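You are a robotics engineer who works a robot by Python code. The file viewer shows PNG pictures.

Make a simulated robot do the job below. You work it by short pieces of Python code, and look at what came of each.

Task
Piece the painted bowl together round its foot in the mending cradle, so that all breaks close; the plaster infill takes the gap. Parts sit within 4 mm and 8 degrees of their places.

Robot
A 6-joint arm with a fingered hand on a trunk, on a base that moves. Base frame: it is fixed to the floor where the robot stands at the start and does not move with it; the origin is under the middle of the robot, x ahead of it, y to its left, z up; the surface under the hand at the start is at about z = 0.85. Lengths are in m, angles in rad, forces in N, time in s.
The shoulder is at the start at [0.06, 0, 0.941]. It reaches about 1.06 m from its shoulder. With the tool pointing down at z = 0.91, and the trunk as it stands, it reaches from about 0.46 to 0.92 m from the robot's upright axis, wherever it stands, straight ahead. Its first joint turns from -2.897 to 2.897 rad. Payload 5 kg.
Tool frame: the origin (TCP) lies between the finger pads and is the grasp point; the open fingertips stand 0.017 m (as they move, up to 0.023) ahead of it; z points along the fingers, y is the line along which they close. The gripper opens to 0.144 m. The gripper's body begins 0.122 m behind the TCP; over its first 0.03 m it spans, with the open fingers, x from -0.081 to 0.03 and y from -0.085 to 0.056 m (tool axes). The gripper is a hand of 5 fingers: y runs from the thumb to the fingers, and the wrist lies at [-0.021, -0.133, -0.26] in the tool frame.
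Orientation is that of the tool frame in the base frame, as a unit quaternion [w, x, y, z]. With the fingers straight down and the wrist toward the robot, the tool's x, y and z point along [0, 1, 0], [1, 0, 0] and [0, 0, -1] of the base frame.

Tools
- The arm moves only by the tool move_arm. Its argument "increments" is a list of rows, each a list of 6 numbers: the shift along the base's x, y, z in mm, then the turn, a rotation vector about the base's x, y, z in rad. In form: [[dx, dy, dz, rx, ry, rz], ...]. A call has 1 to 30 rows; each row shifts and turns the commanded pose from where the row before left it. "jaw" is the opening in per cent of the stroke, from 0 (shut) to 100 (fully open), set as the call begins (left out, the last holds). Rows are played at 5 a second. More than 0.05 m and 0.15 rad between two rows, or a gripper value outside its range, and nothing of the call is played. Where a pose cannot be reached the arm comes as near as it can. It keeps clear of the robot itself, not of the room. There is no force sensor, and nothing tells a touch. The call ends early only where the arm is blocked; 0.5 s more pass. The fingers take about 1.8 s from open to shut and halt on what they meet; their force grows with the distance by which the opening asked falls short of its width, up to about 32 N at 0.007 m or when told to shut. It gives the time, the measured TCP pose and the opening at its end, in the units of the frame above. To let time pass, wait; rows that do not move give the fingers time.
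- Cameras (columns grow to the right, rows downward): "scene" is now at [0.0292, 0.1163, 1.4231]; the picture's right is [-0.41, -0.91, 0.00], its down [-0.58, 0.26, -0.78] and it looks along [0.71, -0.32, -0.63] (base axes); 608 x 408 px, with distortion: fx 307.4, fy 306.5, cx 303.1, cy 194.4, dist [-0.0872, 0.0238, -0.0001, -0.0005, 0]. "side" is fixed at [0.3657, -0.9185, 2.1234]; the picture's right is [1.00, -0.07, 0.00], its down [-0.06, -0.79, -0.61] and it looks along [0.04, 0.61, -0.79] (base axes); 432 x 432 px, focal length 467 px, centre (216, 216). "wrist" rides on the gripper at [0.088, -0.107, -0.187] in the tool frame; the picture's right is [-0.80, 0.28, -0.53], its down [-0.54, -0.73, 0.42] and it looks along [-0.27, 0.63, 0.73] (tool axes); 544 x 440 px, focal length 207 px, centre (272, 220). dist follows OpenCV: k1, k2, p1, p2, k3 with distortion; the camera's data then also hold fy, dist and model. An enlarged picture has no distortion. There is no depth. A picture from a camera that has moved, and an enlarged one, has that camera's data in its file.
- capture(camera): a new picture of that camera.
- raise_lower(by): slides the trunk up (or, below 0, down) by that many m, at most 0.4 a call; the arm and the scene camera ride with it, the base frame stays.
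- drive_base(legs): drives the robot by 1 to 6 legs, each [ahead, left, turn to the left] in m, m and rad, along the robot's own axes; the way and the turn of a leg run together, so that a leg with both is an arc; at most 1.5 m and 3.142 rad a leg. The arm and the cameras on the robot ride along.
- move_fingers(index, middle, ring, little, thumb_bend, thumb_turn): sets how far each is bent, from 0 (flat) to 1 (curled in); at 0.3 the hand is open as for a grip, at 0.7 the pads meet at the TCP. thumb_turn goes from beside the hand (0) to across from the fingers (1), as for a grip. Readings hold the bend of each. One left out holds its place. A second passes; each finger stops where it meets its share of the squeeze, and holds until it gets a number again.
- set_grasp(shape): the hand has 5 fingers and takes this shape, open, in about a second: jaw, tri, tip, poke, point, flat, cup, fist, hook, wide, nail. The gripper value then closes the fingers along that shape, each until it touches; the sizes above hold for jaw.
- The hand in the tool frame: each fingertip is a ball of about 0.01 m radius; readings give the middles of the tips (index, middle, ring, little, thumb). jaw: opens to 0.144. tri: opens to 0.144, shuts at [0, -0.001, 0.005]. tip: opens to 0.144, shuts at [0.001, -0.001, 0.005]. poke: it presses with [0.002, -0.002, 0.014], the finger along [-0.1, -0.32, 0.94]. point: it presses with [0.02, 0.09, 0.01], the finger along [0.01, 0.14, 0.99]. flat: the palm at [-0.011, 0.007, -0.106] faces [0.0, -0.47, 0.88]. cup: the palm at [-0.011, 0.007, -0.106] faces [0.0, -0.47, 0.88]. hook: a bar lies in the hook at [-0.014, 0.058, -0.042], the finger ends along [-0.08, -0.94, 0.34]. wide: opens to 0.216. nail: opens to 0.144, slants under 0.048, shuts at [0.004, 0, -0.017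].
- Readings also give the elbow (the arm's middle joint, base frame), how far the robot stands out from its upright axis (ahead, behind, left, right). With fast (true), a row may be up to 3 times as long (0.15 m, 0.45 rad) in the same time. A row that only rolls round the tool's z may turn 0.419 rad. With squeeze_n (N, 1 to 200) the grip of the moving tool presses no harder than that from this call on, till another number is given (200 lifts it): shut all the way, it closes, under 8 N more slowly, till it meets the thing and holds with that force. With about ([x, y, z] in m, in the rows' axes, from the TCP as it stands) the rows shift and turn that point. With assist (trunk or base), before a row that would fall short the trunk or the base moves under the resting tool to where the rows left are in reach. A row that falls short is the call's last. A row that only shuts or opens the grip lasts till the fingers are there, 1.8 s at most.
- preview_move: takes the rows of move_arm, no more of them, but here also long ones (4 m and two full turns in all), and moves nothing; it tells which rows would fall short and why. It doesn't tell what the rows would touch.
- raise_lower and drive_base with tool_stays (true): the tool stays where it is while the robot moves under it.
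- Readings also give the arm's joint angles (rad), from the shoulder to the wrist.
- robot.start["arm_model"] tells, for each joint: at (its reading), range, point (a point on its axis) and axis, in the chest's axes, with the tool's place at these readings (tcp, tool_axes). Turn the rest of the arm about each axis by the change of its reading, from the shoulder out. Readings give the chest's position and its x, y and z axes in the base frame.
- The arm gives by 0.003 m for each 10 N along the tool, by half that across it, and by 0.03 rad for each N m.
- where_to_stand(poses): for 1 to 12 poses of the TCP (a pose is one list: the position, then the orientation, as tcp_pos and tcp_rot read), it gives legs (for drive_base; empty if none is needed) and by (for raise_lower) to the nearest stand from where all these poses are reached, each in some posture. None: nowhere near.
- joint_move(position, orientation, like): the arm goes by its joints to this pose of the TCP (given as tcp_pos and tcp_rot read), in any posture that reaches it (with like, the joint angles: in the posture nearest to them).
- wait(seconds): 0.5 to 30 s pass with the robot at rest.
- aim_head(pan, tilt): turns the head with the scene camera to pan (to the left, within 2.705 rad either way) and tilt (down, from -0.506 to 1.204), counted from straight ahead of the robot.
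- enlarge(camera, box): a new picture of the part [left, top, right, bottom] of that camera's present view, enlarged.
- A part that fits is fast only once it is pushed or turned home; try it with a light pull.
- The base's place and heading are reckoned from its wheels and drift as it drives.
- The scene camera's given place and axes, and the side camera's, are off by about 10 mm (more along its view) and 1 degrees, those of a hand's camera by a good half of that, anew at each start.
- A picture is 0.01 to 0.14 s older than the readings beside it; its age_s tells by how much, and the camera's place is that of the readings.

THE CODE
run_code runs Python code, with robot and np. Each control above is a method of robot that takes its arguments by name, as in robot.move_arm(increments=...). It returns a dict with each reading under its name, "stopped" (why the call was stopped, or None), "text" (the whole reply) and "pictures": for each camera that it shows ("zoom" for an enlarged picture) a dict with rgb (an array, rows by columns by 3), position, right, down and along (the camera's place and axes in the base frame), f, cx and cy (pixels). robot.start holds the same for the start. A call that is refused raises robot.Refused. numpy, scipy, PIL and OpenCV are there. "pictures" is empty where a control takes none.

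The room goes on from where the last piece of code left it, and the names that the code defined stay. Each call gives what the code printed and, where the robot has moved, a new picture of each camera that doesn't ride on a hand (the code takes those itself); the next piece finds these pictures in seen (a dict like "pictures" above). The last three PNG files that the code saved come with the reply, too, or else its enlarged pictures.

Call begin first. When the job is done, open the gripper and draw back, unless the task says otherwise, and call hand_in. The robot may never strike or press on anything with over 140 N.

Request:
begin()

```text
The code runs in /workdir/runs/start0.
time: 0.0
tcp_pos: [0.4945, -0.1381, 1.0627]
tcp_rot: [-0.001, 0.708, 0.707, 0.0]
gripper_width: 0.1439
shape: jaw
bend: [0.3, 0.3, 0.3, 0.3, 0.3, 0.97]
fingertips: [[0.0086, 0.0808, 0.0055], [-0.0154, 0.0823, 0.0067], [-0.039, 0.0836, 0.0], [-0.0611, 0.0804, -0.0255], [0.0004, -0.0824, 0.0027]]
joint angles: [0.485, -0.307, 0.0, 1.894, 0.021, 1.168, -0.909]
elbow: [-0.0023, 0.0345, 1.2891]
trunk travel left (down, up): [-0.35, 0.24]
robot x, y, heading: [-0.0046, -0.0008, -0.001]
stands out: [0.603, 0.319, 0.319, 0.319]
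chest position: [0.0002, 0.0008, 0.9404]
chest axes: [[1.0, 0.0, -0.0003], [0.0, 1.0, -0.0001], [0.0003, 0.0001, 1.0]]
head pan, tilt: [-0.421, 0.684]
at 0 s; pictures: scene, side
```

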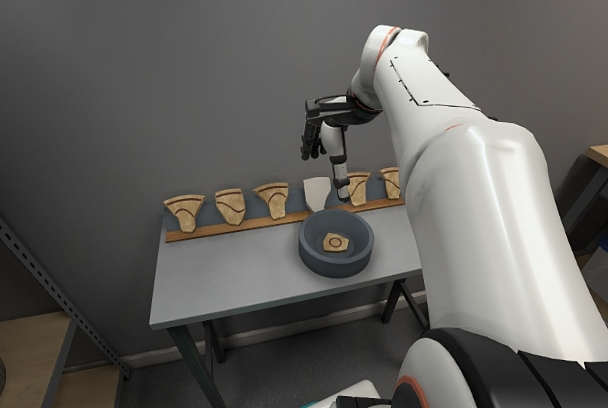

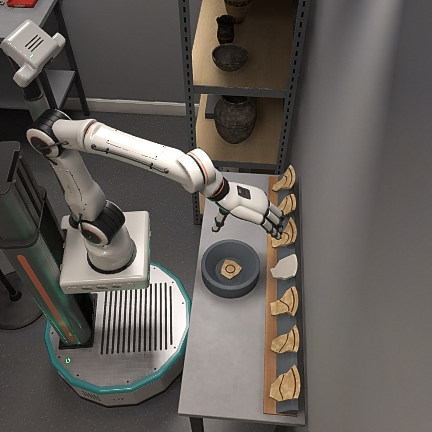

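```python
import pprint
print(robot.start.keys())
pprint.pprint(robot.start['arm_model'])
from PIL import Image
def save(p,name):
    Image.fromarray(p['rgb']).save(name)
r=robot.enlarge(camera='side',box=[190,230,320,310]); save(r['pictures']['zoom'],'a.png')
print(r['text'])
r=robot.enlarge(camera='side',box=[240,160,330,290]); save(r['pictures']['zoom'],'b.png')
r=robot.enlarge(camera='side',box=[240,280,330,420]); save(r['pictures']['zoom'],'c.png')
print({k:v for k,v in r['pictures']['zoom'].items() if k!='rgb'})
```

```text
dict_keys(['stopped', 'text', 'time', 'tcp_pos', 'tcp_rot', 'gripper_width', 'shape', 'bend', 'fingertips', 'joint angles', 'elbow', 'trunk travel left (down, up)', 'robot x, y, heading', 'stands out', 'chest position', 'chest axes', 'head pan, tilt', 'pictures', 'arm_model'])
{'at': [0.48607, -0.307, 0.0, 1.89316, 0.02182, 1.16745, -0.90862],
 'axis': [[0.0003, 0.0001, -1.0],
          [0.4671, 0.8842, 0.0002],
          [0.0, 0.0, 0.0],
          [0.4671, 0.8842, 0.0002],
          [0.8841, -0.467, -0.0152],
          [0.8468, 0.5317, 0.0115],
          [0.6019, -0.0006, -0.7986]],
 'point': [[0.0598, -0.0001, -0.1714],
           [0.0597, -0.0001, 0.0003],
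           [0.0313, 0.0149, 0.1014],
           [-0.0019, 0.0324, 0.3493],
           [0.1147, -0.0292, 0.3864],
           [0.3613, -0.1595, 0.3822],
           [0.4035, -0.1596, 0.3263]],
 'range': [[-2.86234, 2.86234],
           [-1.46608, 2.05949],
           [0.0, 0.0],
           [0.03491, 2.56563],
           [-2.86234, 2.86234],
           [-2.86234, 2.86234],
           [-3.00197, 3.00197]],
 'slides': [False, False, False, False, False, False, False],
 'tcp': [0.4947, -0.1384, 0.122],
 'tool_axes': [[0.0007, 1.0, -0.0002],
               [1.0, -0.0007, 0.0],
               [0.0, -0.0002, -1.0]]}
3.32 times; it has an f, cx and cy of its own
{'position': array([ 0.3657, -0.9185,  2.1234]), 'right': array([ 0.9974, -0.0723,  0.    ]), 'down': array([-0.0574, -0.7925, -0.6071]), 'along': array([ 0.0439,  0.6055, -0.7946]), 'f': 1441.4, 'cx': 3.1, 'cy': -197.5, 'age_s': 0.117}
at 0 s; pictures: a.png, b.png, c.png
```

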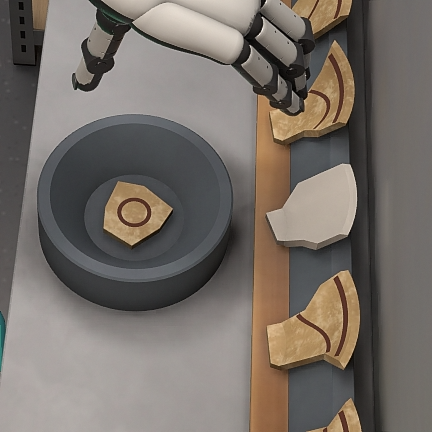

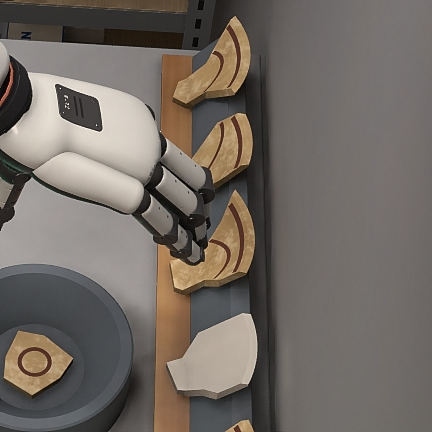

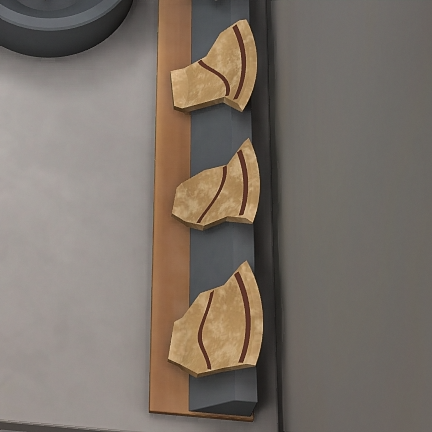

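```python
r=robot.enlarge(camera='scene',box=[150,160,300,260]); save(r['pictures']['zoom'],'a.png')
r=robot.enlarge(camera='scene',box=[280,165,420,285]); save(r['pictures']['zoom'],'b.png')
r=robot.capture(camera='wrist'); save(r['pictures']['wrist'],'c.png')
print(r['text'])
print({k:v for k,v in r['pictures']['wrist'].items() if k!='rgb'})
print({k:v for k,v in seen['scene'].items() if k!='rgb'} if 'seen' in globals() and seen else None)
```

```text
taken
{'position': array([ 0.3862, -0.0518,  1.2497]), 'right': array([ 0.2852, -0.7954,  0.5349]), 'down': array([-0.7255, -0.5438, -0.4218]), 'along': array([ 0.6263, -0.2678, -0.7322]), 'f': 207.0, 'cx': 272.0, 'cy': 220.0, 'age_s': 0.043}
{'position': array([0.0292, 0.1163, 1.4231]), 'right': array([-4.08e-01, -9.13e-01,  2.00e-04]), 'down': array([-0.5769,  0.2576, -0.7751]), 'along': array([ 0.7076, -0.3164, -0.6318]), 'f': 307.4, 'cx': 303.1, 'cy': 194.4, 'fy': 306.5, 'dist': array([-0.0872,  0.0238, -0.0001, -0.0005,  0.    ]), 'model': 'radial', 'age_s': 0.018}
at 0 s; pictures: a.png, b.png, c.png
```

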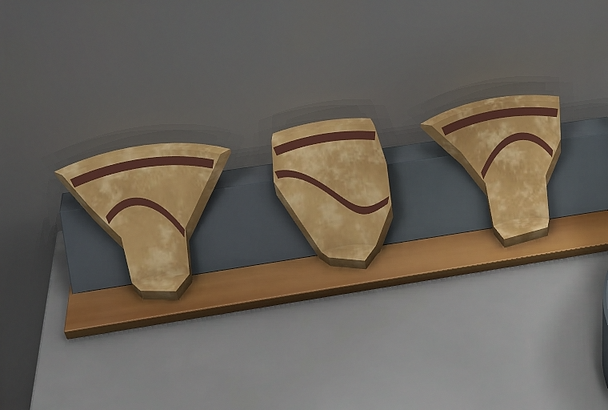

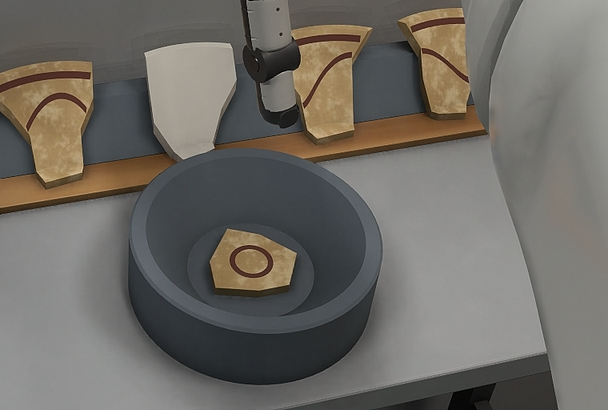

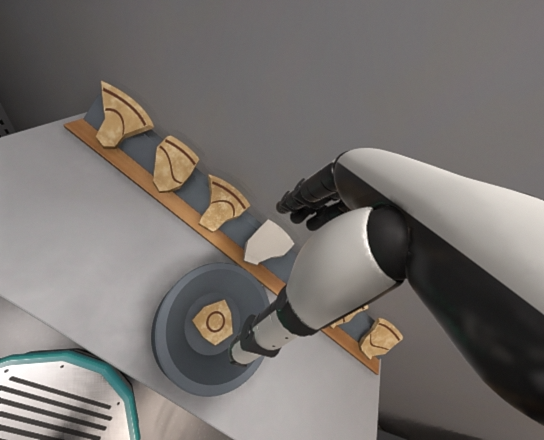

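```python
import time, pickle, cv2
from scipy.spatial.transform import Rotation as Rot
np.set_printoptions(precision=4,suppress=True,linewidth=160)
def q2R(q): return Rot.from_quat([q[1],q[2],q[3],q[0]]).as_matrix()
def R2q(R):
    x,y,z,w=Rot.from_matrix(R).as_quat(); return [w,x,y,z]
def camR(p): return np.array([p['right'],p['down'],p['along']]).T
def proj(p,X):
    X=np.atleast_2d(X); c=(X-p['position'])@camR(p)
    x=c[:,0]/c[:,2]; y=c[:,1]/c[:,2]
    if 'dist' in p and p['dist'] is not None:
        k1,k2,p1,p2,k3=p['dist']; r2=x*x+y*y; k=1+k1*r2+k2*r2*r2+k3*r2**3
        x,y=x*k+2*p1*x*y+p2*(r2+2*x*x), y*k+p1*(r2+2*y*y)+2*p2*x*y
    return np.c_[p['f']*x+p['cx'],p.get('fy',p['f'])*y+p['cy']]
def ray(p,uv):
    d=camR(p)@np.array([(uv[0]-p['cx'])/p['f'],(uv[1]-p['cy'])/p.get('fy',p['f']),1]); return d/np.linalg.norm(d)
def onz(p,uv,z):
    d=ray(p,uv); return p['position']+d*(z-p['position'][2])/d[2]
def tri(obs):
    A=np.zeros((3,3));b=np.zeros(3)
    for p,uv in obs:
        d=ray(p,uv);M=np.eye(3)-np.outer(d,d);A+=M;b+=M@p['position']
    return np.linalg.solve(A,b)
w0=r['pictures']['wrist']; print(r.keys())
s0=robot.start['pictures']['side']; h0=robot.start['pictures']['scene']
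print(tri([(w0,(215,321)),(s0,(230,269)),(h0,(335,242))]))
for a,b,c in [((122,125),(285,180),(185,212)),((175,165),(288,204),(231,205)),((268,243),(284,266),(317,192)),((381,338),(286,385),None)]:
    print(tri([(w0,a),(s0,b)]+([(h0,c)] if c else [])))
print(tri([(w0,(380,374)),(s0,(263,413))]),tri([(w0,(64,124)),(h0,(166,241))]))
R0=q2R(robot.start['tcp_rot']); 
print(R0.T@camR(w0), R0.T@(w0['position']-robot.start['tcp_pos']))
```

```text
dict_keys(['stopped', 'text', 'taken', 'pictures'])
[ 0.4613 -0.1647  0.8561]
[0.6826 0.1599 0.8919]
[0.6732 0.0478 0.8891]
[ 0.6263 -0.1908  0.8921]
[ 0.5703 -0.5493  0.905 ]
[ 0.5076 -0.6019  0.8619] [0.6135 0.2125 0.8819]
[[-0.7942 -0.5454 -0.2679]
 [ 0.2856 -0.7241  0.6277]
 [-0.5364  0.4221  0.7309]] [ 0.0864 -0.1087 -0.1867]
at 0 s; pictures: none, as the robot has not moved
```

```python
from scipy.optimize import least_squares
AM=robot.start['arm_model']
q_at=np.array(AM['at']); AX=np.array(AM['axis']); PT=np.array(AM['point']); RNG=np.array(AM['range'])
T_at=np.eye(4); T_at[:3,:3]=np.array(AM['tool_axes']).T; T_at[:3,3]=AM['tcp']
CH=np.array(robot.start['chest position'])
def fk(q,pts=False):
    R=np.eye(3);t=np.zeros(3);P=[]
    for i in range(7):
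        P.append(R@PT[i]+t+CH)
        if i==2: continue
        Ri=Rot.from_rotvec(AX[i]/np.linalg.norm(AX[i])*(q[i]-q_at[i])).as_matrix()
        t=t+R@(PT[i]-Ri@PT[i]); R=R@Ri
    if pts: return np.array(P)
    return R@T_at[:3,3]+t+CH, R@T_at[:3,:3]
IDX=[0,1,3,4,5,6]
def ik(p,R,q0):
    def f(x):
        q=np.zeros(7);q[IDX]=x;pp,RR=fk(q)
        return np.r_[pp-p,0.3*Rot.from_matrix(RR@R.T).as_rotvec()]
    x0=np.clip(np.array(q0)[IDX],RNG[IDX,0]+1e-4,RNG[IDX,1]-1e-4)
    s=least_squares(f,x0,bounds=(RNG[IDX,0],RNG[IDX,1]))
    q=np.zeros(7);q[IDX]=s.x
    return q,np.linalg.norm(s.fun)
ST=dict(robot.start)
def upd(r):
    global ST,CH
    if 'tcp_pos' in r:
        ST=r; CH=np.array(r['chest position'])
    if r.get('stopped'): print('STOPPED',r['stopped'])
    return r
def pose(): return np.array(ST['tcp_pos']),q2R(ST['tcp_rot'])
def rows_between(p0,R0,p1,R1,ds=0.03,da=0.1):
    rv=Rot.from_matrix(R1@R0.T).as_rotvec(); d=p1-p0
    n=max(1,int(np.ceil(max(np.linalg.norm(d)/ds,np.linalg.norm(rv)/da))))
    return [list(map(float,np.r_[d/n*1000,rv/n]))]*n
def pathcheck(wps,q=None,verbose=True):
    p,R=pose(); q=np.array(ST['joint angles']) if q is None else q
    worst=0;mj=0
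    for p1,R1 in wps:
        for row in rows_between(p,R,p1,R1,0.04,0.14):
            p=p+np.array(row[:3])/1000;R=Rot.from_rotvec(row[3:]).as_matrix()@R
            qn,e=ik(p,R,q);worst=max(worst,e);mj=max(mj,np.abs(qn-q).max());q=qn
        if verbose: print('  ',p,q,round(worst,4),round(mj,2))
    return worst,mj,q
def goto(p1,R1=None,ds=0.03,da=0.1,**kw):
    p0,R0=pose()
    if R1 is None:R1=R0
    rows=rows_between(p0,R0,np.array(p1,float),R1,ds,da)
    for i in range(0,len(rows),30):
        r=upd(robot.move_arm(increments=rows[i:i+30],**kw))
        if r.get('stopped'): break
    return r
def perr(p1,R1):
    p,R=pose(); return (p-p1)*1000,np.degrees(Rot.from_matrix(R@R1.T).as_rotvec())
def Rz(a): return Rot.from_euler('z',a,degrees=True).as_matrix()
def Rtool(az,tilt,roll=0):
    # y (thumb->fingers) toward azimuth az; tilt: fingers lean back toward -az by tilt deg
    a=np.radians(az);t=np.radians(tilt)
    rr=np.array([np.cos(a),np.sin(a),0]);up=np.array([0,0,1.])
    z=-np.sin(t)*rr-np.cos(t)*up; y=np.cos(t)*rr-np.sin(t)*up
    return np.c_[np.cross(y,z),y,z]@Rot.from_euler('y',roll,degrees=True).as_matrix()
RC0=R0.T@camR(w0); TC0=R0.T@(w0['position']-robot.start['tcp_pos'])
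print(Rtool(0,0))
for az in range(-180,181,30):
    R=Rtool(az,37); p=np.array([0.461,-0.165,0.93])+0.08*np.array([np.cos(np.radians(az)),np.sin(np.radians(az)),0])
    q0=q_at.copy(); q0[6]=q_at[6]-np.radians(az)*0
    best=[]
    for q6 in (-2,0,2):
      for q4,q5 in ((0,1.2),(0,-1.2),(2,1),(-2,1),(2,-1),(-2,-1)):
        q0[6]=q6;q0[4]=q4;q0[5]=q5;q,e=ik(p,R,q0)
        if e<1e-4 and not any(np.abs(q-b).max()<0.01 for b in best): best.append(q)
    print(az); [print('    ',b) for b in best]
```

```text
[[ 0.  1.  0.]
 [ 1.  0.  0.]
 [ 0.  0. -1.]]
-180
     [ 0.4897 -0.3947  0.      2.217  -2.6772 -1.5728 -0.0247]
     [ 0.4895 -0.3951  0.      2.2175 -0.4649  1.5729  2.1877]
-150
     [ 0.6527 -0.2672  0.      2.1139 -2.6899 -1.5412 -0.7239]
     [ 0.6525 -0.2676  0.      2.1145 -0.4524  1.5413  1.5137]
-120
     [ 0.7005 -0.0795  0.      1.9366 -2.6951 -1.5278 -1.3005]
     [ 0.7004 -0.0799  0.      1.9372 -0.4472  1.5278  0.9475]
-90
     [ 0.6617  0.1031  0.      1.7347 -0.457   1.5527  0.4528]
     [ 0.6618  0.1036  0.      1.734  -2.6853 -1.5529 -1.7756]
-60
     [ 0.5732  0.2475  0.      1.5549 -0.4753  1.5985 -0.0008]
     [ 0.5733  0.2479  0.      1.5542 -2.6668 -1.5988 -2.1923]
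-30
     [ 0.4599  0.3304  0.      1.444  -0.4902  1.635  -0.426 ]
     [ 0.4599  0.3308  0.      1.4433 -2.6517 -1.6353 -2.5875]
0
     [ 0.3385  0.3355  0.      1.4371 -0.4912  1.6375 -0.8292]
     [ 0.3385  0.3359  0.      1.4364 -2.6506 -1.6377 -2.9887]
30
     [ 0.2233  0.2616  0.      1.5366 -0.4774  1.6042 -1.2239]
     [ 0.2234  0.262   0.      1.5358 -2.6643 -1.6044  2.8723]
60
     [ 0.1306  0.1237  0.      1.7103 -0.4587  1.5578 -1.6362]
     [ 0.1307  0.1241  0.      1.7097 -2.683  -1.558   2.4226]
90
     [ 0.084  -0.056   0.      1.9126 -0.4473  1.5289 -2.1018]
     [ 0.0841 -0.0556  0.      1.912  -2.6944 -1.5289  1.9342]
120
     [ 0.1189 -0.2459  0.      2.0957 -0.4507  1.5377 -2.6637]
     [ 0.119  -0.2455  0.      2.0951 -2.691  -1.5377  1.3791]
150
     [ 0.2683 -0.3851  0.      2.2098 -2.6783 -1.5698  0.719 ]
     [ 0.2681 -0.3856  0.      2.2103 -0.4636  1.5699  2.9339]
180
     [ 0.4897 -0.3947  0.      2.217  -2.6772 -1.5728 -0.0247]
     [ 0.4895 -0.3951  0.      2.2175 -0.4649  1.5729  2.1877]
at 0 s; pictures: none, as the robot has not moved
```

```python
PICS={}
def zoom(name,X,half,cam='wrist',show=None):
    p=LAST[cam]; uv=proj(p,X)[0]; H,W=p['rgb'].shape[:2]
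    d=(np.array(X)-p['position'])@p['along']; hw=max(half/d*p['f'],W/12); hh=hw*H/W
    box=[uv[0]-hw,uv[1]-hh,uv[0]+hw,uv[1]+hh]
    dx=max(0,-box[0])-max(0,box[2]-W); dy=max(0,-box[1])-max(0,box[3]-H)
    box=[int(round(box[0]+dx)),int(round(box[1]+dy)),int(round(box[2]+dx)),int(round(box[3]+dy))]
    z=robot.enlarge(camera=cam,box=box)['pictures']['zoom']; z=dict(z); z['tool']=pose(); z['cam']=cam; z['stop']=p['stop']; z['q']=ST['joint angles']
    PICS[name]=z
    if show: save(z,show)
    return z
LAST={};NSTOP=[0]
def cap(name=None,cam='wrist'):
    p=dict(robot.capture(camera=cam)['pictures'][cam]); p['tool']=pose(); p['cam']=cam; NSTOP[0]+=1; p['stop']=NSTOP[0]; p['q']=ST['joint angles']; LAST[cam]=p
    if name: PICS[name]=p
    return p
def mont(names,fn,cols=2,scale=1):
    ims=[PICS[n]['rgb'] if isinstance(n,str) else n for n in names]
    h=max(i.shape[0] for i in ims);w=max(i.shape[1] for i in ims)
    rws=(len(ims)+cols-1)//cols; M=np.zeros((rws*h,cols*w,3),np.uint8)
    for k,i in enumerate(ims):
        i=i.copy()
        if isinstance(names[k],str): cv2.putText(i,names[k],(4,14),0,0.5,(0,255,0),1)
        M[k//cols*h:k//cols*h+i.shape[0],k%cols*w:k%cols*w+i.shape[1]]=i
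    if scale!=1:M=cv2.resize(M,None,fx=scale,fy=scale,interpolation=cv2.INTER_CUBIC)
    Image.fromarray(M).save(fn)
C0=np.array([0.461,-0.165,0.857])
def viewpose(az,tilt,camxy,z):
    R=Rtool(az,tilt); off=R@TC0
    return np.array([camxy[0]-off[0],camxy[1]-off[1],z]),R
p1,R1=viewpose(0,30,(0.46,-0.165),1.04)
print(p1); pathcheck([(p1,R1)])
goto(p1,R1); print(perr(p1,R1))
cap('t0'); zoom('t0c',C0,0.13); zoom('t0f',C0,0.05)
mont(['t0','t0c','t0f'],'a.png')
```

```text
[ 0.4608 -0.2514  1.04  ]
   [ 0.4608 -0.2514  1.04  ] [ 0.5819  0.1394  0.      1.4137 -0.4926  1.7942 -1.1436] 0.0 0.16
(array([ 2.6373, -0.5892, -1.2   ]), array([-0.2349, -0.0797,  0.0629]))
at 2 s; pictures: scene, side, a.png
```

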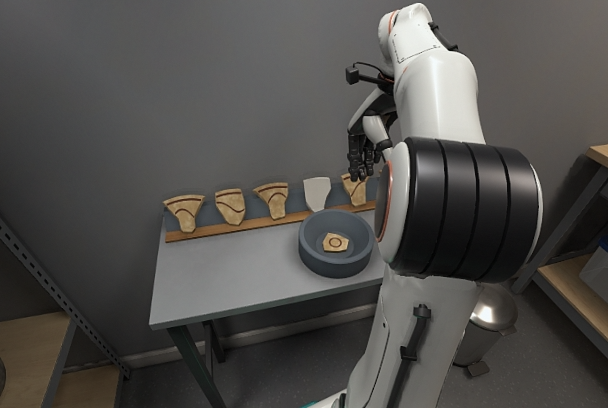

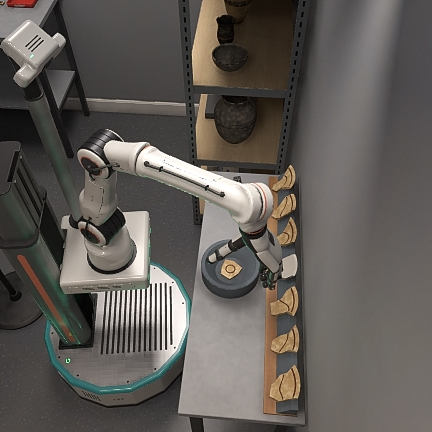

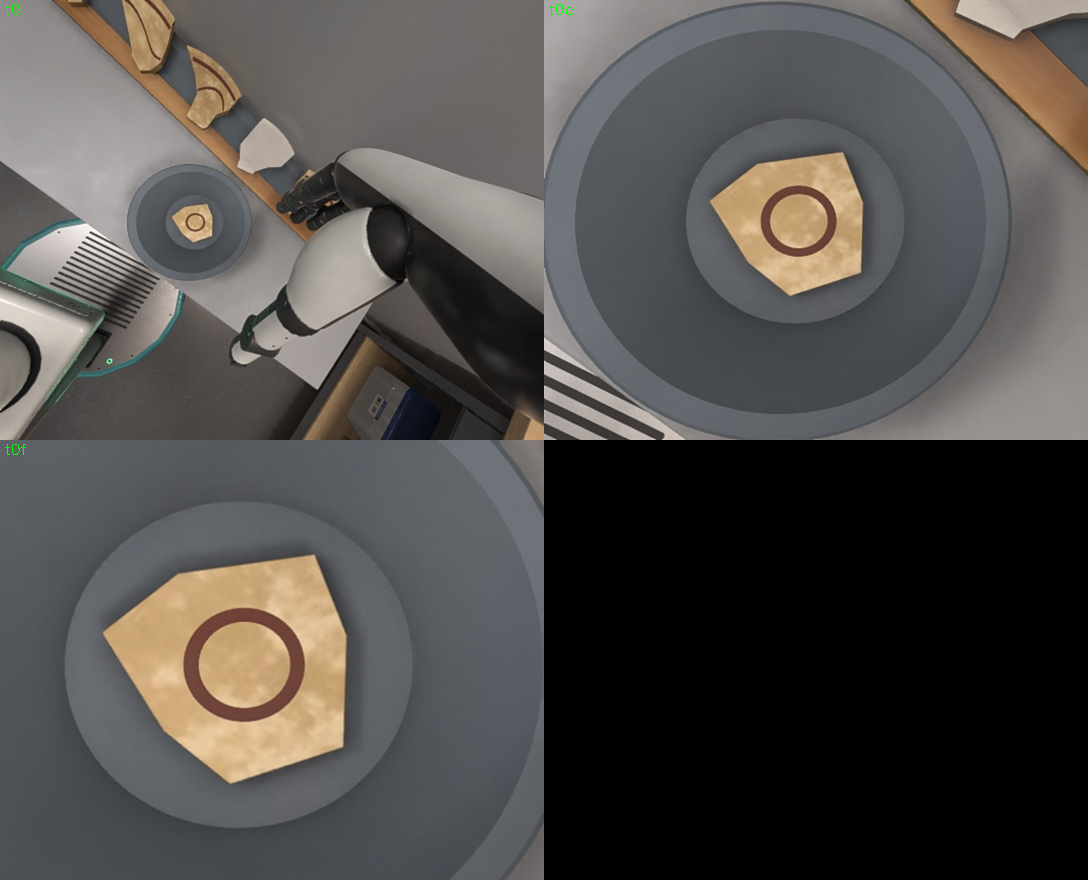

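```python
print(ST['text'])
RA=-7.4
rn=np.array([np.cos(np.radians(RA)),np.sin(np.radians(RA)),0]); rt=np.array([-rn[1],rn[0],0])
SH=[np.array([0.626,-0.191,0.90])+rt*0.1195*(3-i) for i in range(7)]
print(SH)
def lookpose(X,az,tilt,dirv,dist):
    # camera at X+dist*dirv
    R=Rtool(az,tilt); c=np.array(X)+dist*np.array(dirv)/np.linalg.norm(dirv)
    return c-R@TC0,R
for i in range(7):
    p1,R1=lookpose(SH[i],RA,-10,-rn*0.75+np.array([0,0,0.8]),0.40)
    print(i,p1,ik(p1,R1,q_at))
```

```text
time: 2.3
tcp_pos: [0.4634, -0.252, 1.0388]
tcp_rot: [-0.181, 0.683, 0.683, -0.184]
gripper_width: 0.1439
shape: jaw
bend: [0.3, 0.3, 0.3, 0.3, 0.3, 0.97]
fingertips: [[0.0086, 0.0808, 0.0055], [-0.0154, 0.0823, 0.0067], [-0.039, 0.0836, 0.0], [-0.0612, 0.0803, -0.0268], [0.0004, -0.0824, 0.0027]]
joint angles: [0.578, 0.14, 0.0, 1.415, -0.49, 1.784, -1.136]
elbow: [0.135, -0.0494, 1.2841]
joints allow a turn about the tool's z of: [2.094, -1.047]
trunk travel left (down, up): [-0.35, 0.24]
robot x, y, heading: [-0.0046, -0.0008, -0.001]
stands out: [0.587, 0.319, 0.319, 0.34]
chest position: [0.0005, 0.0004, 0.9404]
chest axes: [[1.0, 0.0, -0.0007], [0.0, 1.0, 0.0003], [0.0007, -0.0003, 1.0]]
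head pan, tilt: [-0.421, 0.684]
[array([0.6722, 0.1645, 0.9   ]), array([0.6568, 0.046 , 0.9   ]), array([ 0.6414, -0.0725,  0.9   ]), array([ 0.626, -0.191,  0.9  ]), array([ 0.6106, -0.3095,  0.9   ]), array([ 0.5952, -0.428 ,  0.9   ]), array([ 0.5798, -0.5465,  0.9   ])]
0 [0.528  0.0961 1.0268] (array([-0.3238, -0.4113,  0.    ,  2.1277, -0.7251,  0.8423,  0.4927]), np.float64(1.6758492171540864e-14))
1 [ 0.5127 -0.0224  1.0268] (array([ 0.0766, -0.5038,  0.    ,  2.1929, -0.2558,  0.7366, -0.1022]), np.float64(6.2292736281456966e-09))
2 [ 0.4973 -0.1409  1.0268] (array([ 0.4937, -0.446 ,  0.    ,  2.1529,  0.2101,  0.8058, -0.7957]), np.float64(1.9094555074065088e-11))
3 [ 0.4819 -0.2594  1.0268] (array([ 0.8135, -0.2675,  0.    ,  2.0119,  0.421 ,  0.9669, -1.2629]), np.float64(2.743836067698896e-12))
4 [ 0.4665 -0.3779  1.0268] (array([ 1.0253, -0.0261,  0.    ,  1.778 ,  0.4641,  1.1268, -1.5187]), np.float64(3.13752677500792e-15))
5 [ 0.4511 -0.4964  1.0268] (array([ 1.1642,  0.255 ,  0.    ,  1.4429,  0.4244,  1.2916, -1.6431]), np.float64(2.1945019956872172e-09))
6 [ 0.4357 -0.6149  1.0268] (array([ 1.259 ,  0.6145,  0.    ,  0.9228,  0.3192,  1.5187, -1.6783]), np.float64(2.0385650948899894e-11))
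at 2 s; pictures: none, as the robot has not moved
```

```python
for i in range(7):
    p1,R1=lookpose(SH[i],RA,-10,-rn*0.75+np.array([0,0,0.8]),0.42)
    goto(p1,R1); e=perr(p1,R1)
    cap(f'A{i}')
    for j in range(max(0,i-1),min(7,i+2)):
        uv=proj(LAST['wrist'],SH[j])[0]
        if j<=i: zoom(f'A{i}_{j}',SH[j],0.085)
    print(i,e)
mont([f'A{i}_{i}' for i in range(4)],'a.png'); mont([f'A{i}_{i}' for i in range(4,7)]+['A3'],'b.png')
```

```text
0 (array([-2.079 ,  1.5415,  0.809 ]), array([ 0.0564, -0.0029,  0.2421]))
1 (array([ 6.7121, 57.1462, -0.391 ]), array([ 0.0704, -0.0038,  0.081 ]))
2 (array([ 21.0032, 173.4509,   0.809 ]), array([ 0.06  , -0.1649,  0.0819]))
3 (array([ 36.3943, 291.9556,   0.809 ]), array([ 0.06  , -0.1649,  0.0819]))
4 (array([ 51.7853, 410.5603,   0.809 ]), array([ 0.06  , -0.1649,  0.0819]))
5 (array([ 67.1764, 528.965 ,   0.809 ]), array([ 0.0704, -0.0038,  0.081 ]))
6 (array([ 82.5675, 647.4697,   0.809 ]), array([ 0.0704, -0.0038,  0.081 ]))
at 9 s; pictures: scene, side, a.png, b.png
```

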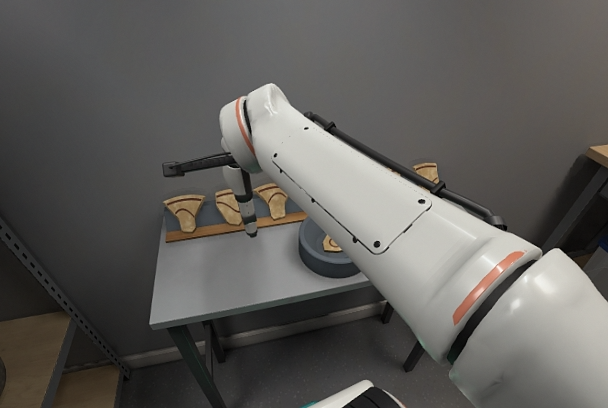

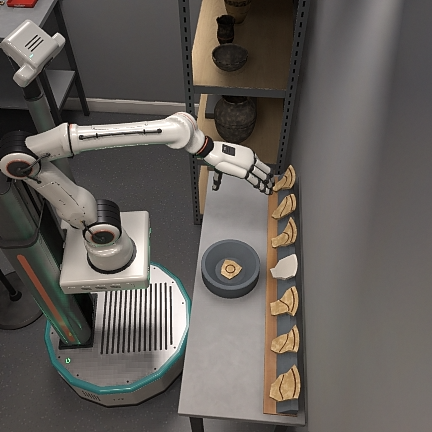

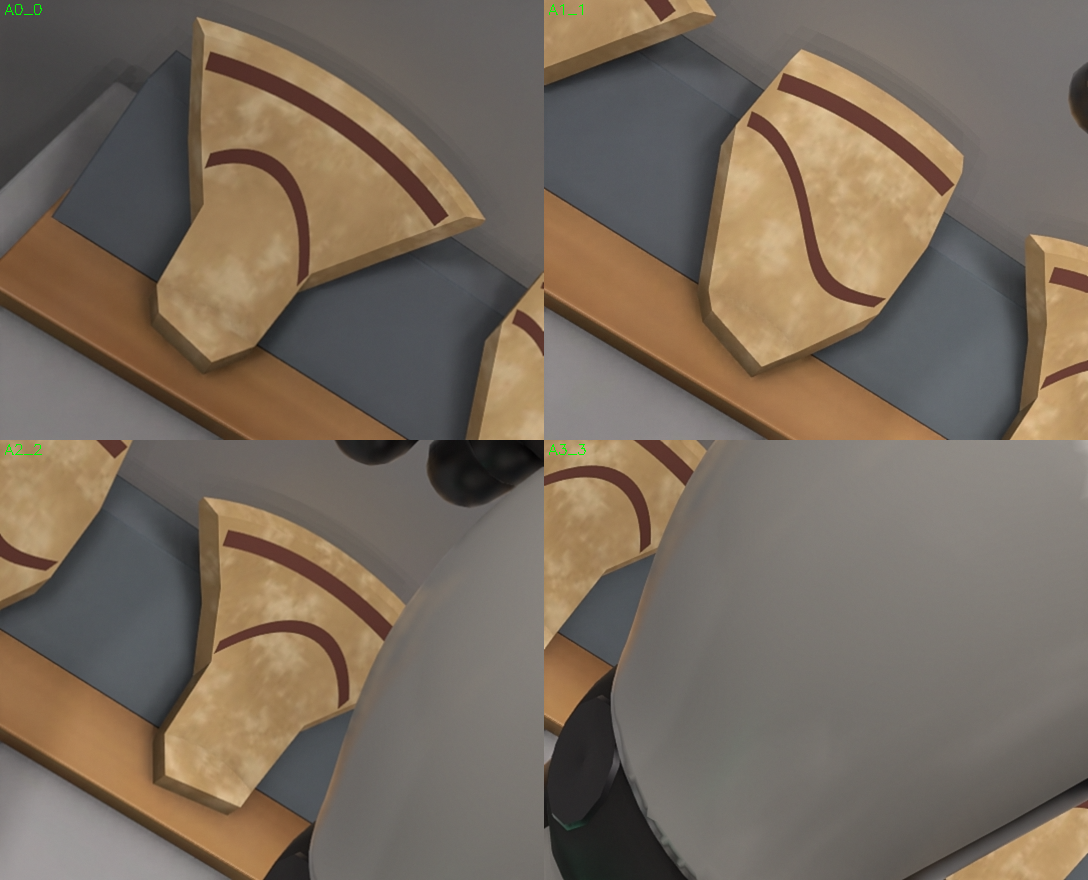

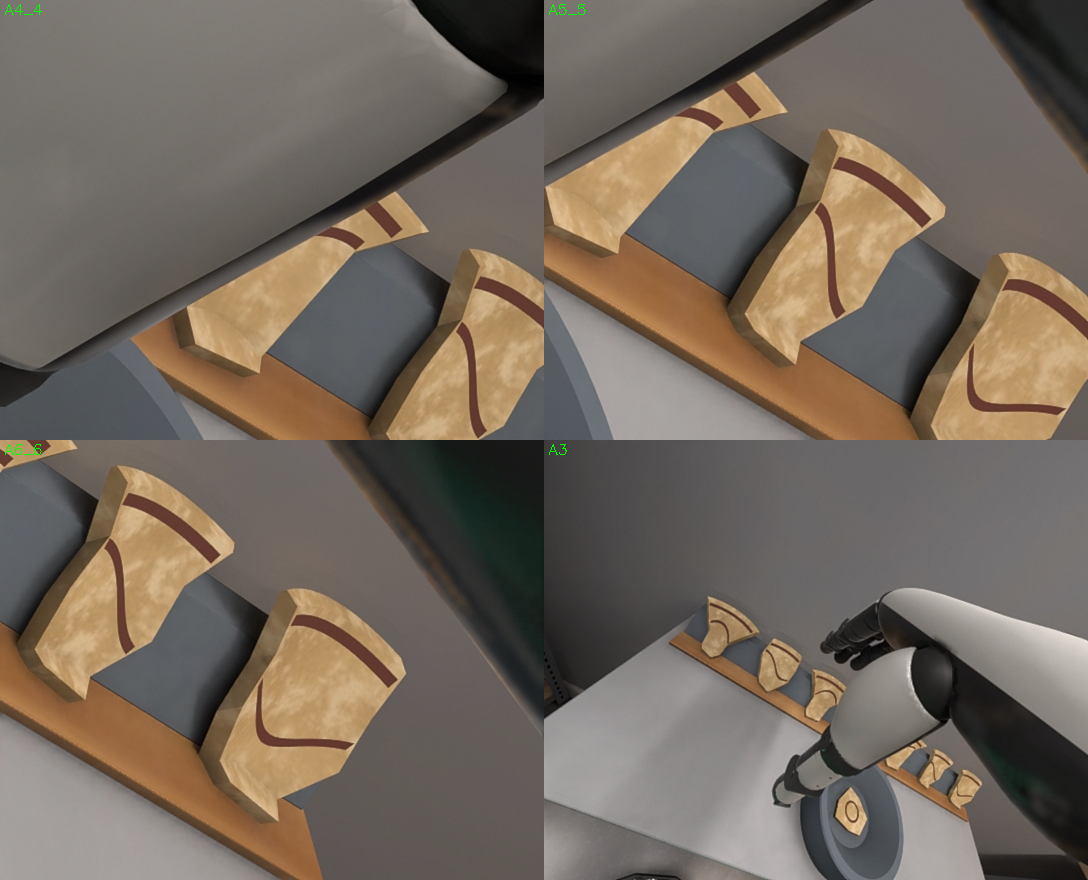

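```python
print(ST['text'])
p1,R1=lookpose(SH[2],RA,-10,-rn*0.75+np.array([0,0,0.8]),0.42)
p,R=pose()
print(robot.preview_move(increments=rows_between(p,R,p1,R1))['text'])
```

```text
time: 9.1
tcp_pos: [0.5047, 0.0343, 1.0422]
tcp_rot: [0.065, 0.748, 0.658, 0.058]
gripper_width: 0.1439
shape: jaw
bend: [0.3, 0.3, 0.3, 0.3, 0.3, 0.97]
fingertips: [[0.0086, 0.0808, 0.0055], [-0.0154, 0.0823, 0.0067], [-0.039, 0.0836, 0.0], [-0.0612, 0.0803, -0.0268], [0.0004, -0.0824, 0.0027]]
joint angles: [-0.133, -0.522, 0.0, 2.169, -0.504, 0.826, 0.185]
elbow: [-0.0847, -0.0197, 1.2651]
out of reach, approached as far as the arm can: row 1 (row 1: the arm would meet the robot's body; short by 0.027 m and 0.0 rad)
joints allow a turn about the tool's z of: [3.84, 0.0]
trunk travel left (down, up): [-0.35, 0.24]
robot x, y, heading: [-0.0046, -0.0008, -0.001]
stands out: [0.605, 0.319, 0.319, 0.319]
chest position: [0.0, 0.0011, 0.9404]
chest axes: [[1.0, 0.0, -0.0001], [0.0, 1.0, -0.0004], [0.0001, 0.0004, 1.0]]
head pan, tilt: [-0.421, 0.684]
would fall short: row 1, 2, 3, 4, 5, 6 (row 1: the arm would meet the robot's body; short by 0.029 m and 0.0 rad; the last pose is in reach with the trunk moved by -0.1 m; with assist the robot looks for a place from which the rows are in reach)
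fingertips at the last pose, as now bent (base frame): [[0.568, -0.141, 1.048], [0.566, -0.166, 1.047], [0.563, -0.189, 1.053], [0.552, -0.21, 1.079], [0.406, -0.129, 1.022]]
at 9 s; pictures: scene, side
```

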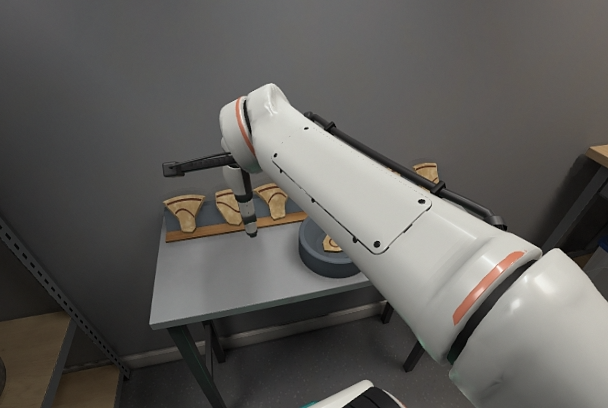

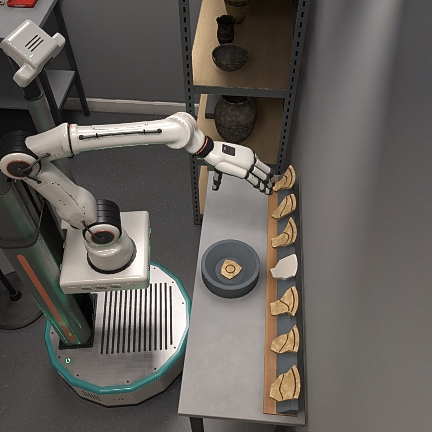

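```python
class Short(Exception): pass
def goto(p1,R1=None,ds=0.03,da=0.1,tol=0.008,**kw):
    p0,R0=pose()
    if R1 is None:R1=R0
    p1=np.array(p1,float)
    rows=rows_between(p0,R0,p1,R1,ds,da)
    for i in range(0,len(rows),30):
        r=upd(robot.move_arm(increments=rows[i:i+30],**kw))
        if r.get('stopped') or 'out of reach' in r['text']:
            print(r['text']); raise Short()
    e=perr(p1,R1)
    if np.linalg.norm(e[0])>tol*1000: print('pose error',e); raise Short()
    return r
for k in list(PICS):
    if k[0]=='A' and k[1] in '23456' : PICS['old'+k]=PICS.pop(k)
for i in range(1,7):
    p1,R1=lookpose(SH[i],RA,3,-rn*0.6+np.array([0,0,0.8]),0.41)
    print(p1,ik(p1,R1,q_at)[0])
    goto(p1,R1); e=perr(p1,R1)
    cap(f'B{i}')
    for j in range(max(0,i-2),i+1): zoom(f'B{i}_{j}',SH[j],0.085)
    print(i,e)
mont([f'B{i}_{i}' for i in range(1,5)],'a.png'); mont([f'B{i}_{i}' for i in range(5,7)]+['B1_0','B3'],'b.png')
```

```text
[ 0.4996 -0.0207  1.0358] [ 0.0859 -0.3712  0.      1.9933 -0.3233  1.085  -0.2385]
1 (array([ 2.4561,  1.5184, -2.4431]), array([0.3864, 0.1438, 0.086 ]))
[ 0.4843 -0.1392  1.0358] [ 0.4484 -0.324   0.      1.9554 -0.0855  1.1152 -0.6969]
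2 (array([ 1.5471, -2.4769, -3.1431]), array([ 0.1238, -0.0829, -0.0698]))
[ 0.4689 -0.2577  1.0358] [ 0.7426 -0.1707  0.      1.8203  0.0564  1.2012 -1.0673]
3 (array([ 0.3382, -1.4722,  2.1569]), array([-0.0379, -0.0724, -0.0656]))
[ 0.4535 -0.3762  1.0358] [ 0.952   0.052   0.      1.5878  0.1027  1.3195 -1.319 ]
4 (array([-1.4707,  0.2325,  0.5569]), array([-0.2773,  0.0221, -0.1346]))
[ 0.4381 -0.4947  1.0358] [ 1.0963  0.329   0.      1.2402  0.0769  1.4828 -1.48  ]
5 (array([-0.9796, -1.8628,  3.0569]), array([-0.1136,  0.0137, -0.0633]))
[ 0.4227 -0.6132  1.0358] [ 1.1986  0.7653  0.      0.5696 -0.0567  1.8168 -1.5949]
6 (array([-0.1886,  4.1419, -4.6431]), array([0.0501, 0.001 , 0.0185]))
at 17 s; pictures: scene, side, a.png, b.png
```

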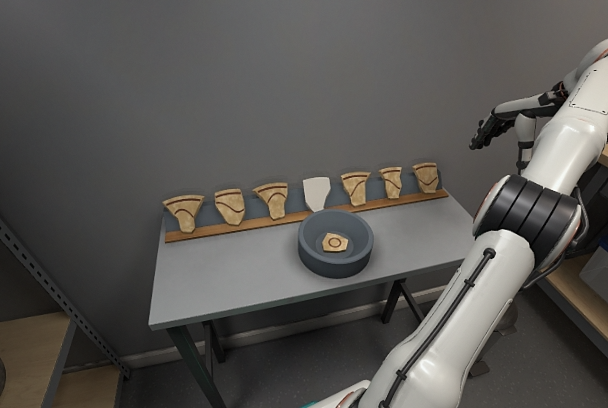

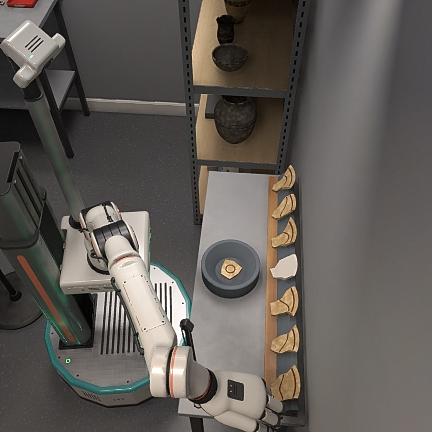

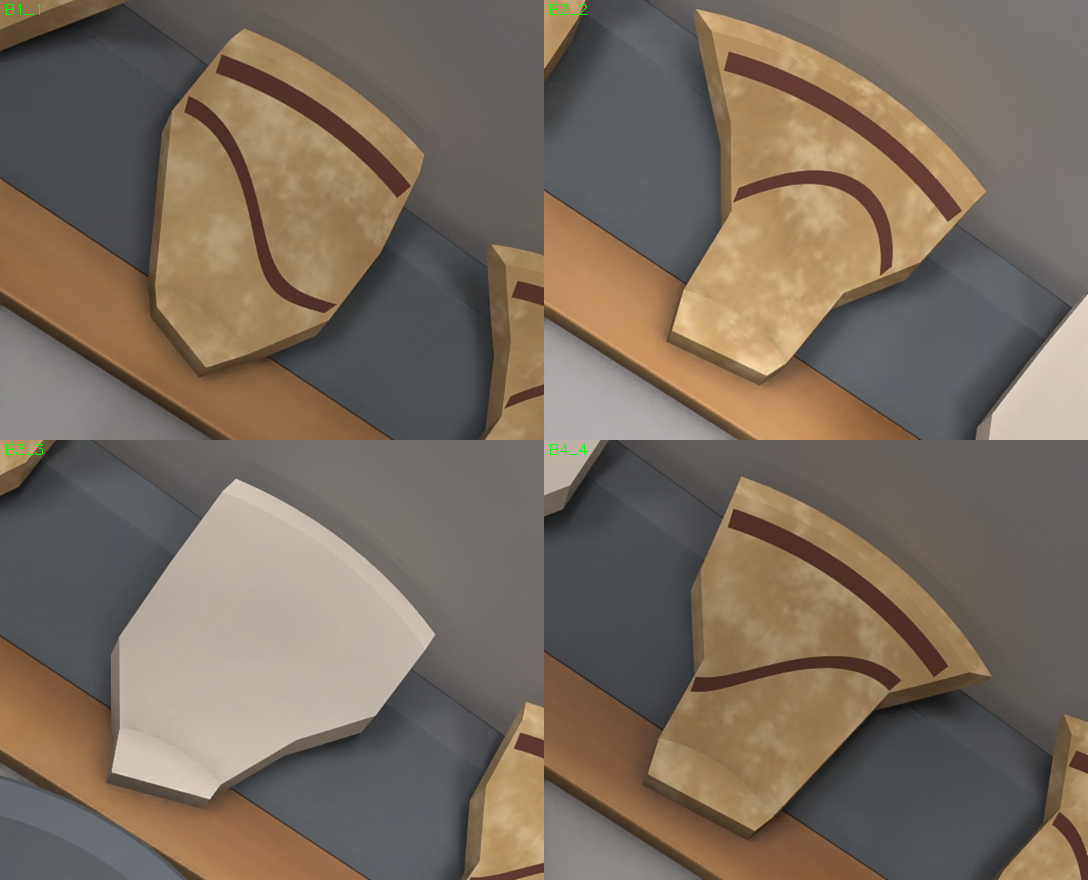

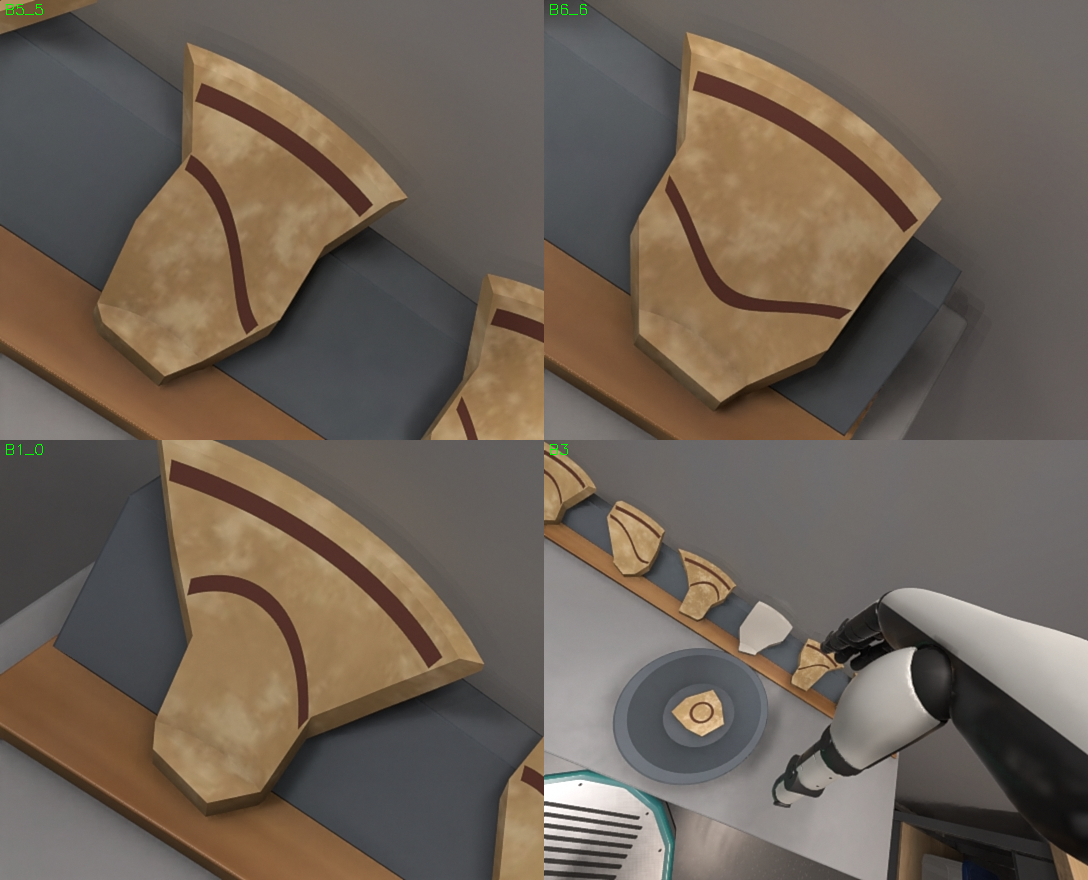

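```python
print(onz(PICS['A0_0'],(118,83),0.85),onz(s0,(305,424),0.85),onz(PICS['B6_6'],(965-544,318),0.85))
for k,p in PICS.items():
    if '_' in k or k.startswith('old') or k[-1] in 'cf': continue
    pp,RR=fk(np.array(p['q']))
    print(k,(pp-p['tool'][0])*1000,np.degrees(Rot.from_matrix(RR@p['tool'][1].T).as_rotvec()), 'cam',(p['tool'][1].T@(p['position']-p['tool'][0])-TC0)*1000, np.degrees(Rot.from_matrix(p['tool'][1].T@camR(p)@RC0.T).as_rotvec()))
r=robot.enlarge(camera='side',box=[240,340,340,432]); save(r['pictures']['zoom'],'a.png')
for i in range(3):
    r=upd(robot.wait(seconds=0.5)); print(r['tcp_pos'],r['tcp_rot'],r['joint angles'],r['chest position'])
```

```text
[0.744  0.2293 0.85  ] [ 0.6149 -0.6329  0.85  ] [ 0.6105 -0.6179  0.85  ]
t0 [-0.7957 -1.9292  1.2295] [-0.0146 -0.1235 -0.0382] cam [-0.1974  0.7151 -0.8791] [-0.0415  0.1481  0.239 ]
A0 [-1.9036 -3.347   2.3389] [ 0.0539 -0.0518 -0.1154] cam [-0.9283 -0.0819 -2.8486] [-0.0114  0.1708  0.1435]
A1 [-0.6793 -2.5351  1.2762] [ 0.1039 -0.0535 -0.0141] cam [-0.1739  0.9453 -1.0182] [-0.1085  0.2109  0.0841]
B1 [-1.8394 -2.811   0.3386] [-0.0202 -0.0059  0.001 ] cam [ 0.04   -0.6586 -0.4306] [0.0618 0.1905 0.167 ]
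B2 [-0.5555 -0.8677  2.4324] [-0.0295 -0.0382 -0.0266] cam [ 1.7912  1.2946 -1.12  ] [ 0.0338 -0.025   0.1661]
B3 [-1.467  -2.0433  2.1063] [-0.1044 -0.0087 -0.1033] cam [ 0.783   1.5807 -1.5011] [0.0558 0.2108 0.1588]
B4 [-1.728  -0.5458  1.0144] [-0.1673  0.0208  0.1255] cam [ 0.1257 -0.2482 -0.6774] [ 0.0946  0.0617 -0.0195]
B5 [-0.5221 -0.6993  0.726 ] [ 0.0376 -0.0008 -0.0026] cam [-0.4673  1.7197 -0.3074] [0.0238 0.0666 0.0686]
B6 [-1.3186 -0.9492  2.9905] [-0.0113  0.0589 -0.0046] cam [-0.6978  0.7829 -3.0014] [0.0577 0.1969 0.0662]
[0.4232, -0.6096, 1.0322] [-0.02, 0.751, 0.66, -0.019] [1.196, 0.733, 0.0, 0.628, -0.042, 1.78, -1.59] [-0.0003, -0.0018, 0.9414]
[0.4233, -0.6096, 1.0322] [-0.02, 0.751, 0.66, -0.019] [1.196, 0.733, 0.0, 0.628, -0.042, 1.78, -1.59] [-0.0003, -0.0018, 0.9414]
[0.4233, -0.6096, 1.0322] [-0.02, 0.751, 0.66, -0.019] [1.196, 0.733, 0.0, 0.628, -0.042, 1.78, -1.59] [-0.0003, -0.0018, 0.9414]
at 19 s; pictures: scene, side, a.png
```

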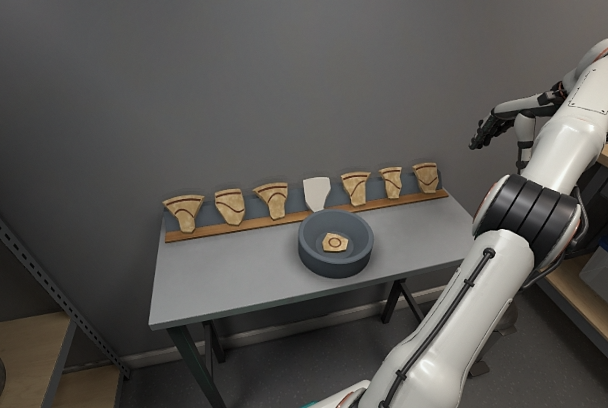

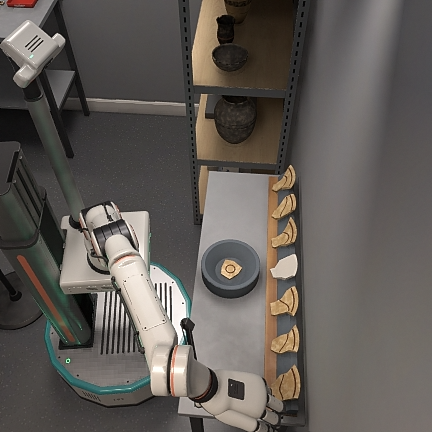

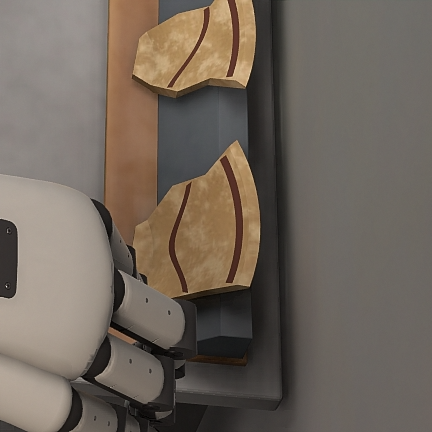

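```python
z=robot.enlarge(camera='scene',box=[100,240,440,408])['pictures']['zoom']; save(z,'a.png'); zs=z
z2=robot.enlarge(camera='side',box=[170,60,350,240])['pictures']['zoom']; save(z2,'b.png')
print(z['rgb'].shape)
```

```text
(410, 608, 3)
at 19 s; pictures: a.png, b.png
```

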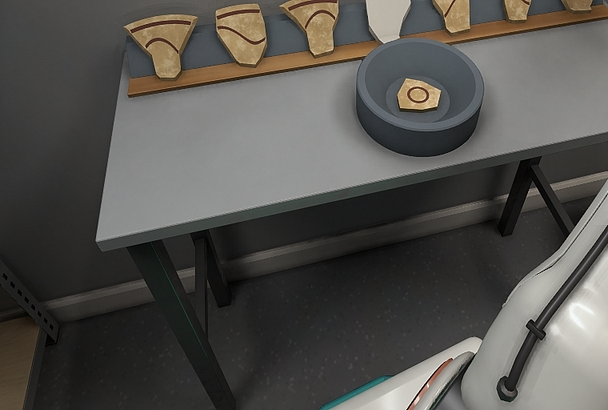

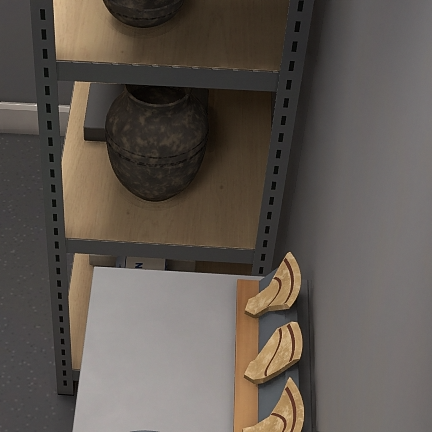

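```python
for uv in [(62,322),(230,282),(490,222),(600,196)]:
    X=onz(zs,uv,0); print(X,X@rn)
print([s@rn for s in SH][:1], np.array([0.744,0.2293,0])@rn, np.array([0.6105,-0.6179,0])@rn)
for uv in [(96,241),(600,133)]:
    X=onz(zs,uv,0.85); print(X,X@rn)
```

```text
[0.8118 0.6005 0.    ] 0.7276446938267853
[0.7358 0.1927 0.    ] 0.7048324090120008
[ 0.5944 -0.5367  0.    ] 0.6585220164006728
[ 0.5277 -0.89    0.    ] 0.6379493943870802
[np.float64(0.645386106598129)] 0.7082705145177841 0.6849980437601527
[0.4214 0.2751 0.85  ] 0.3824210298580738
[ 0.3032 -0.3597  0.85  ] 0.34697050367528626
at 19 s; pictures: none, as the robot has not moved
```

```python
mont(['B6'],'a.png',cols=1,scale=2)
z=robot.enlarge(camera='scene',box=[360,130,490,240])['pictures']['zoom']; save(z,'b.png'); zs2=z
```

```text
at 19 s; pictures: a.png, b.png
```

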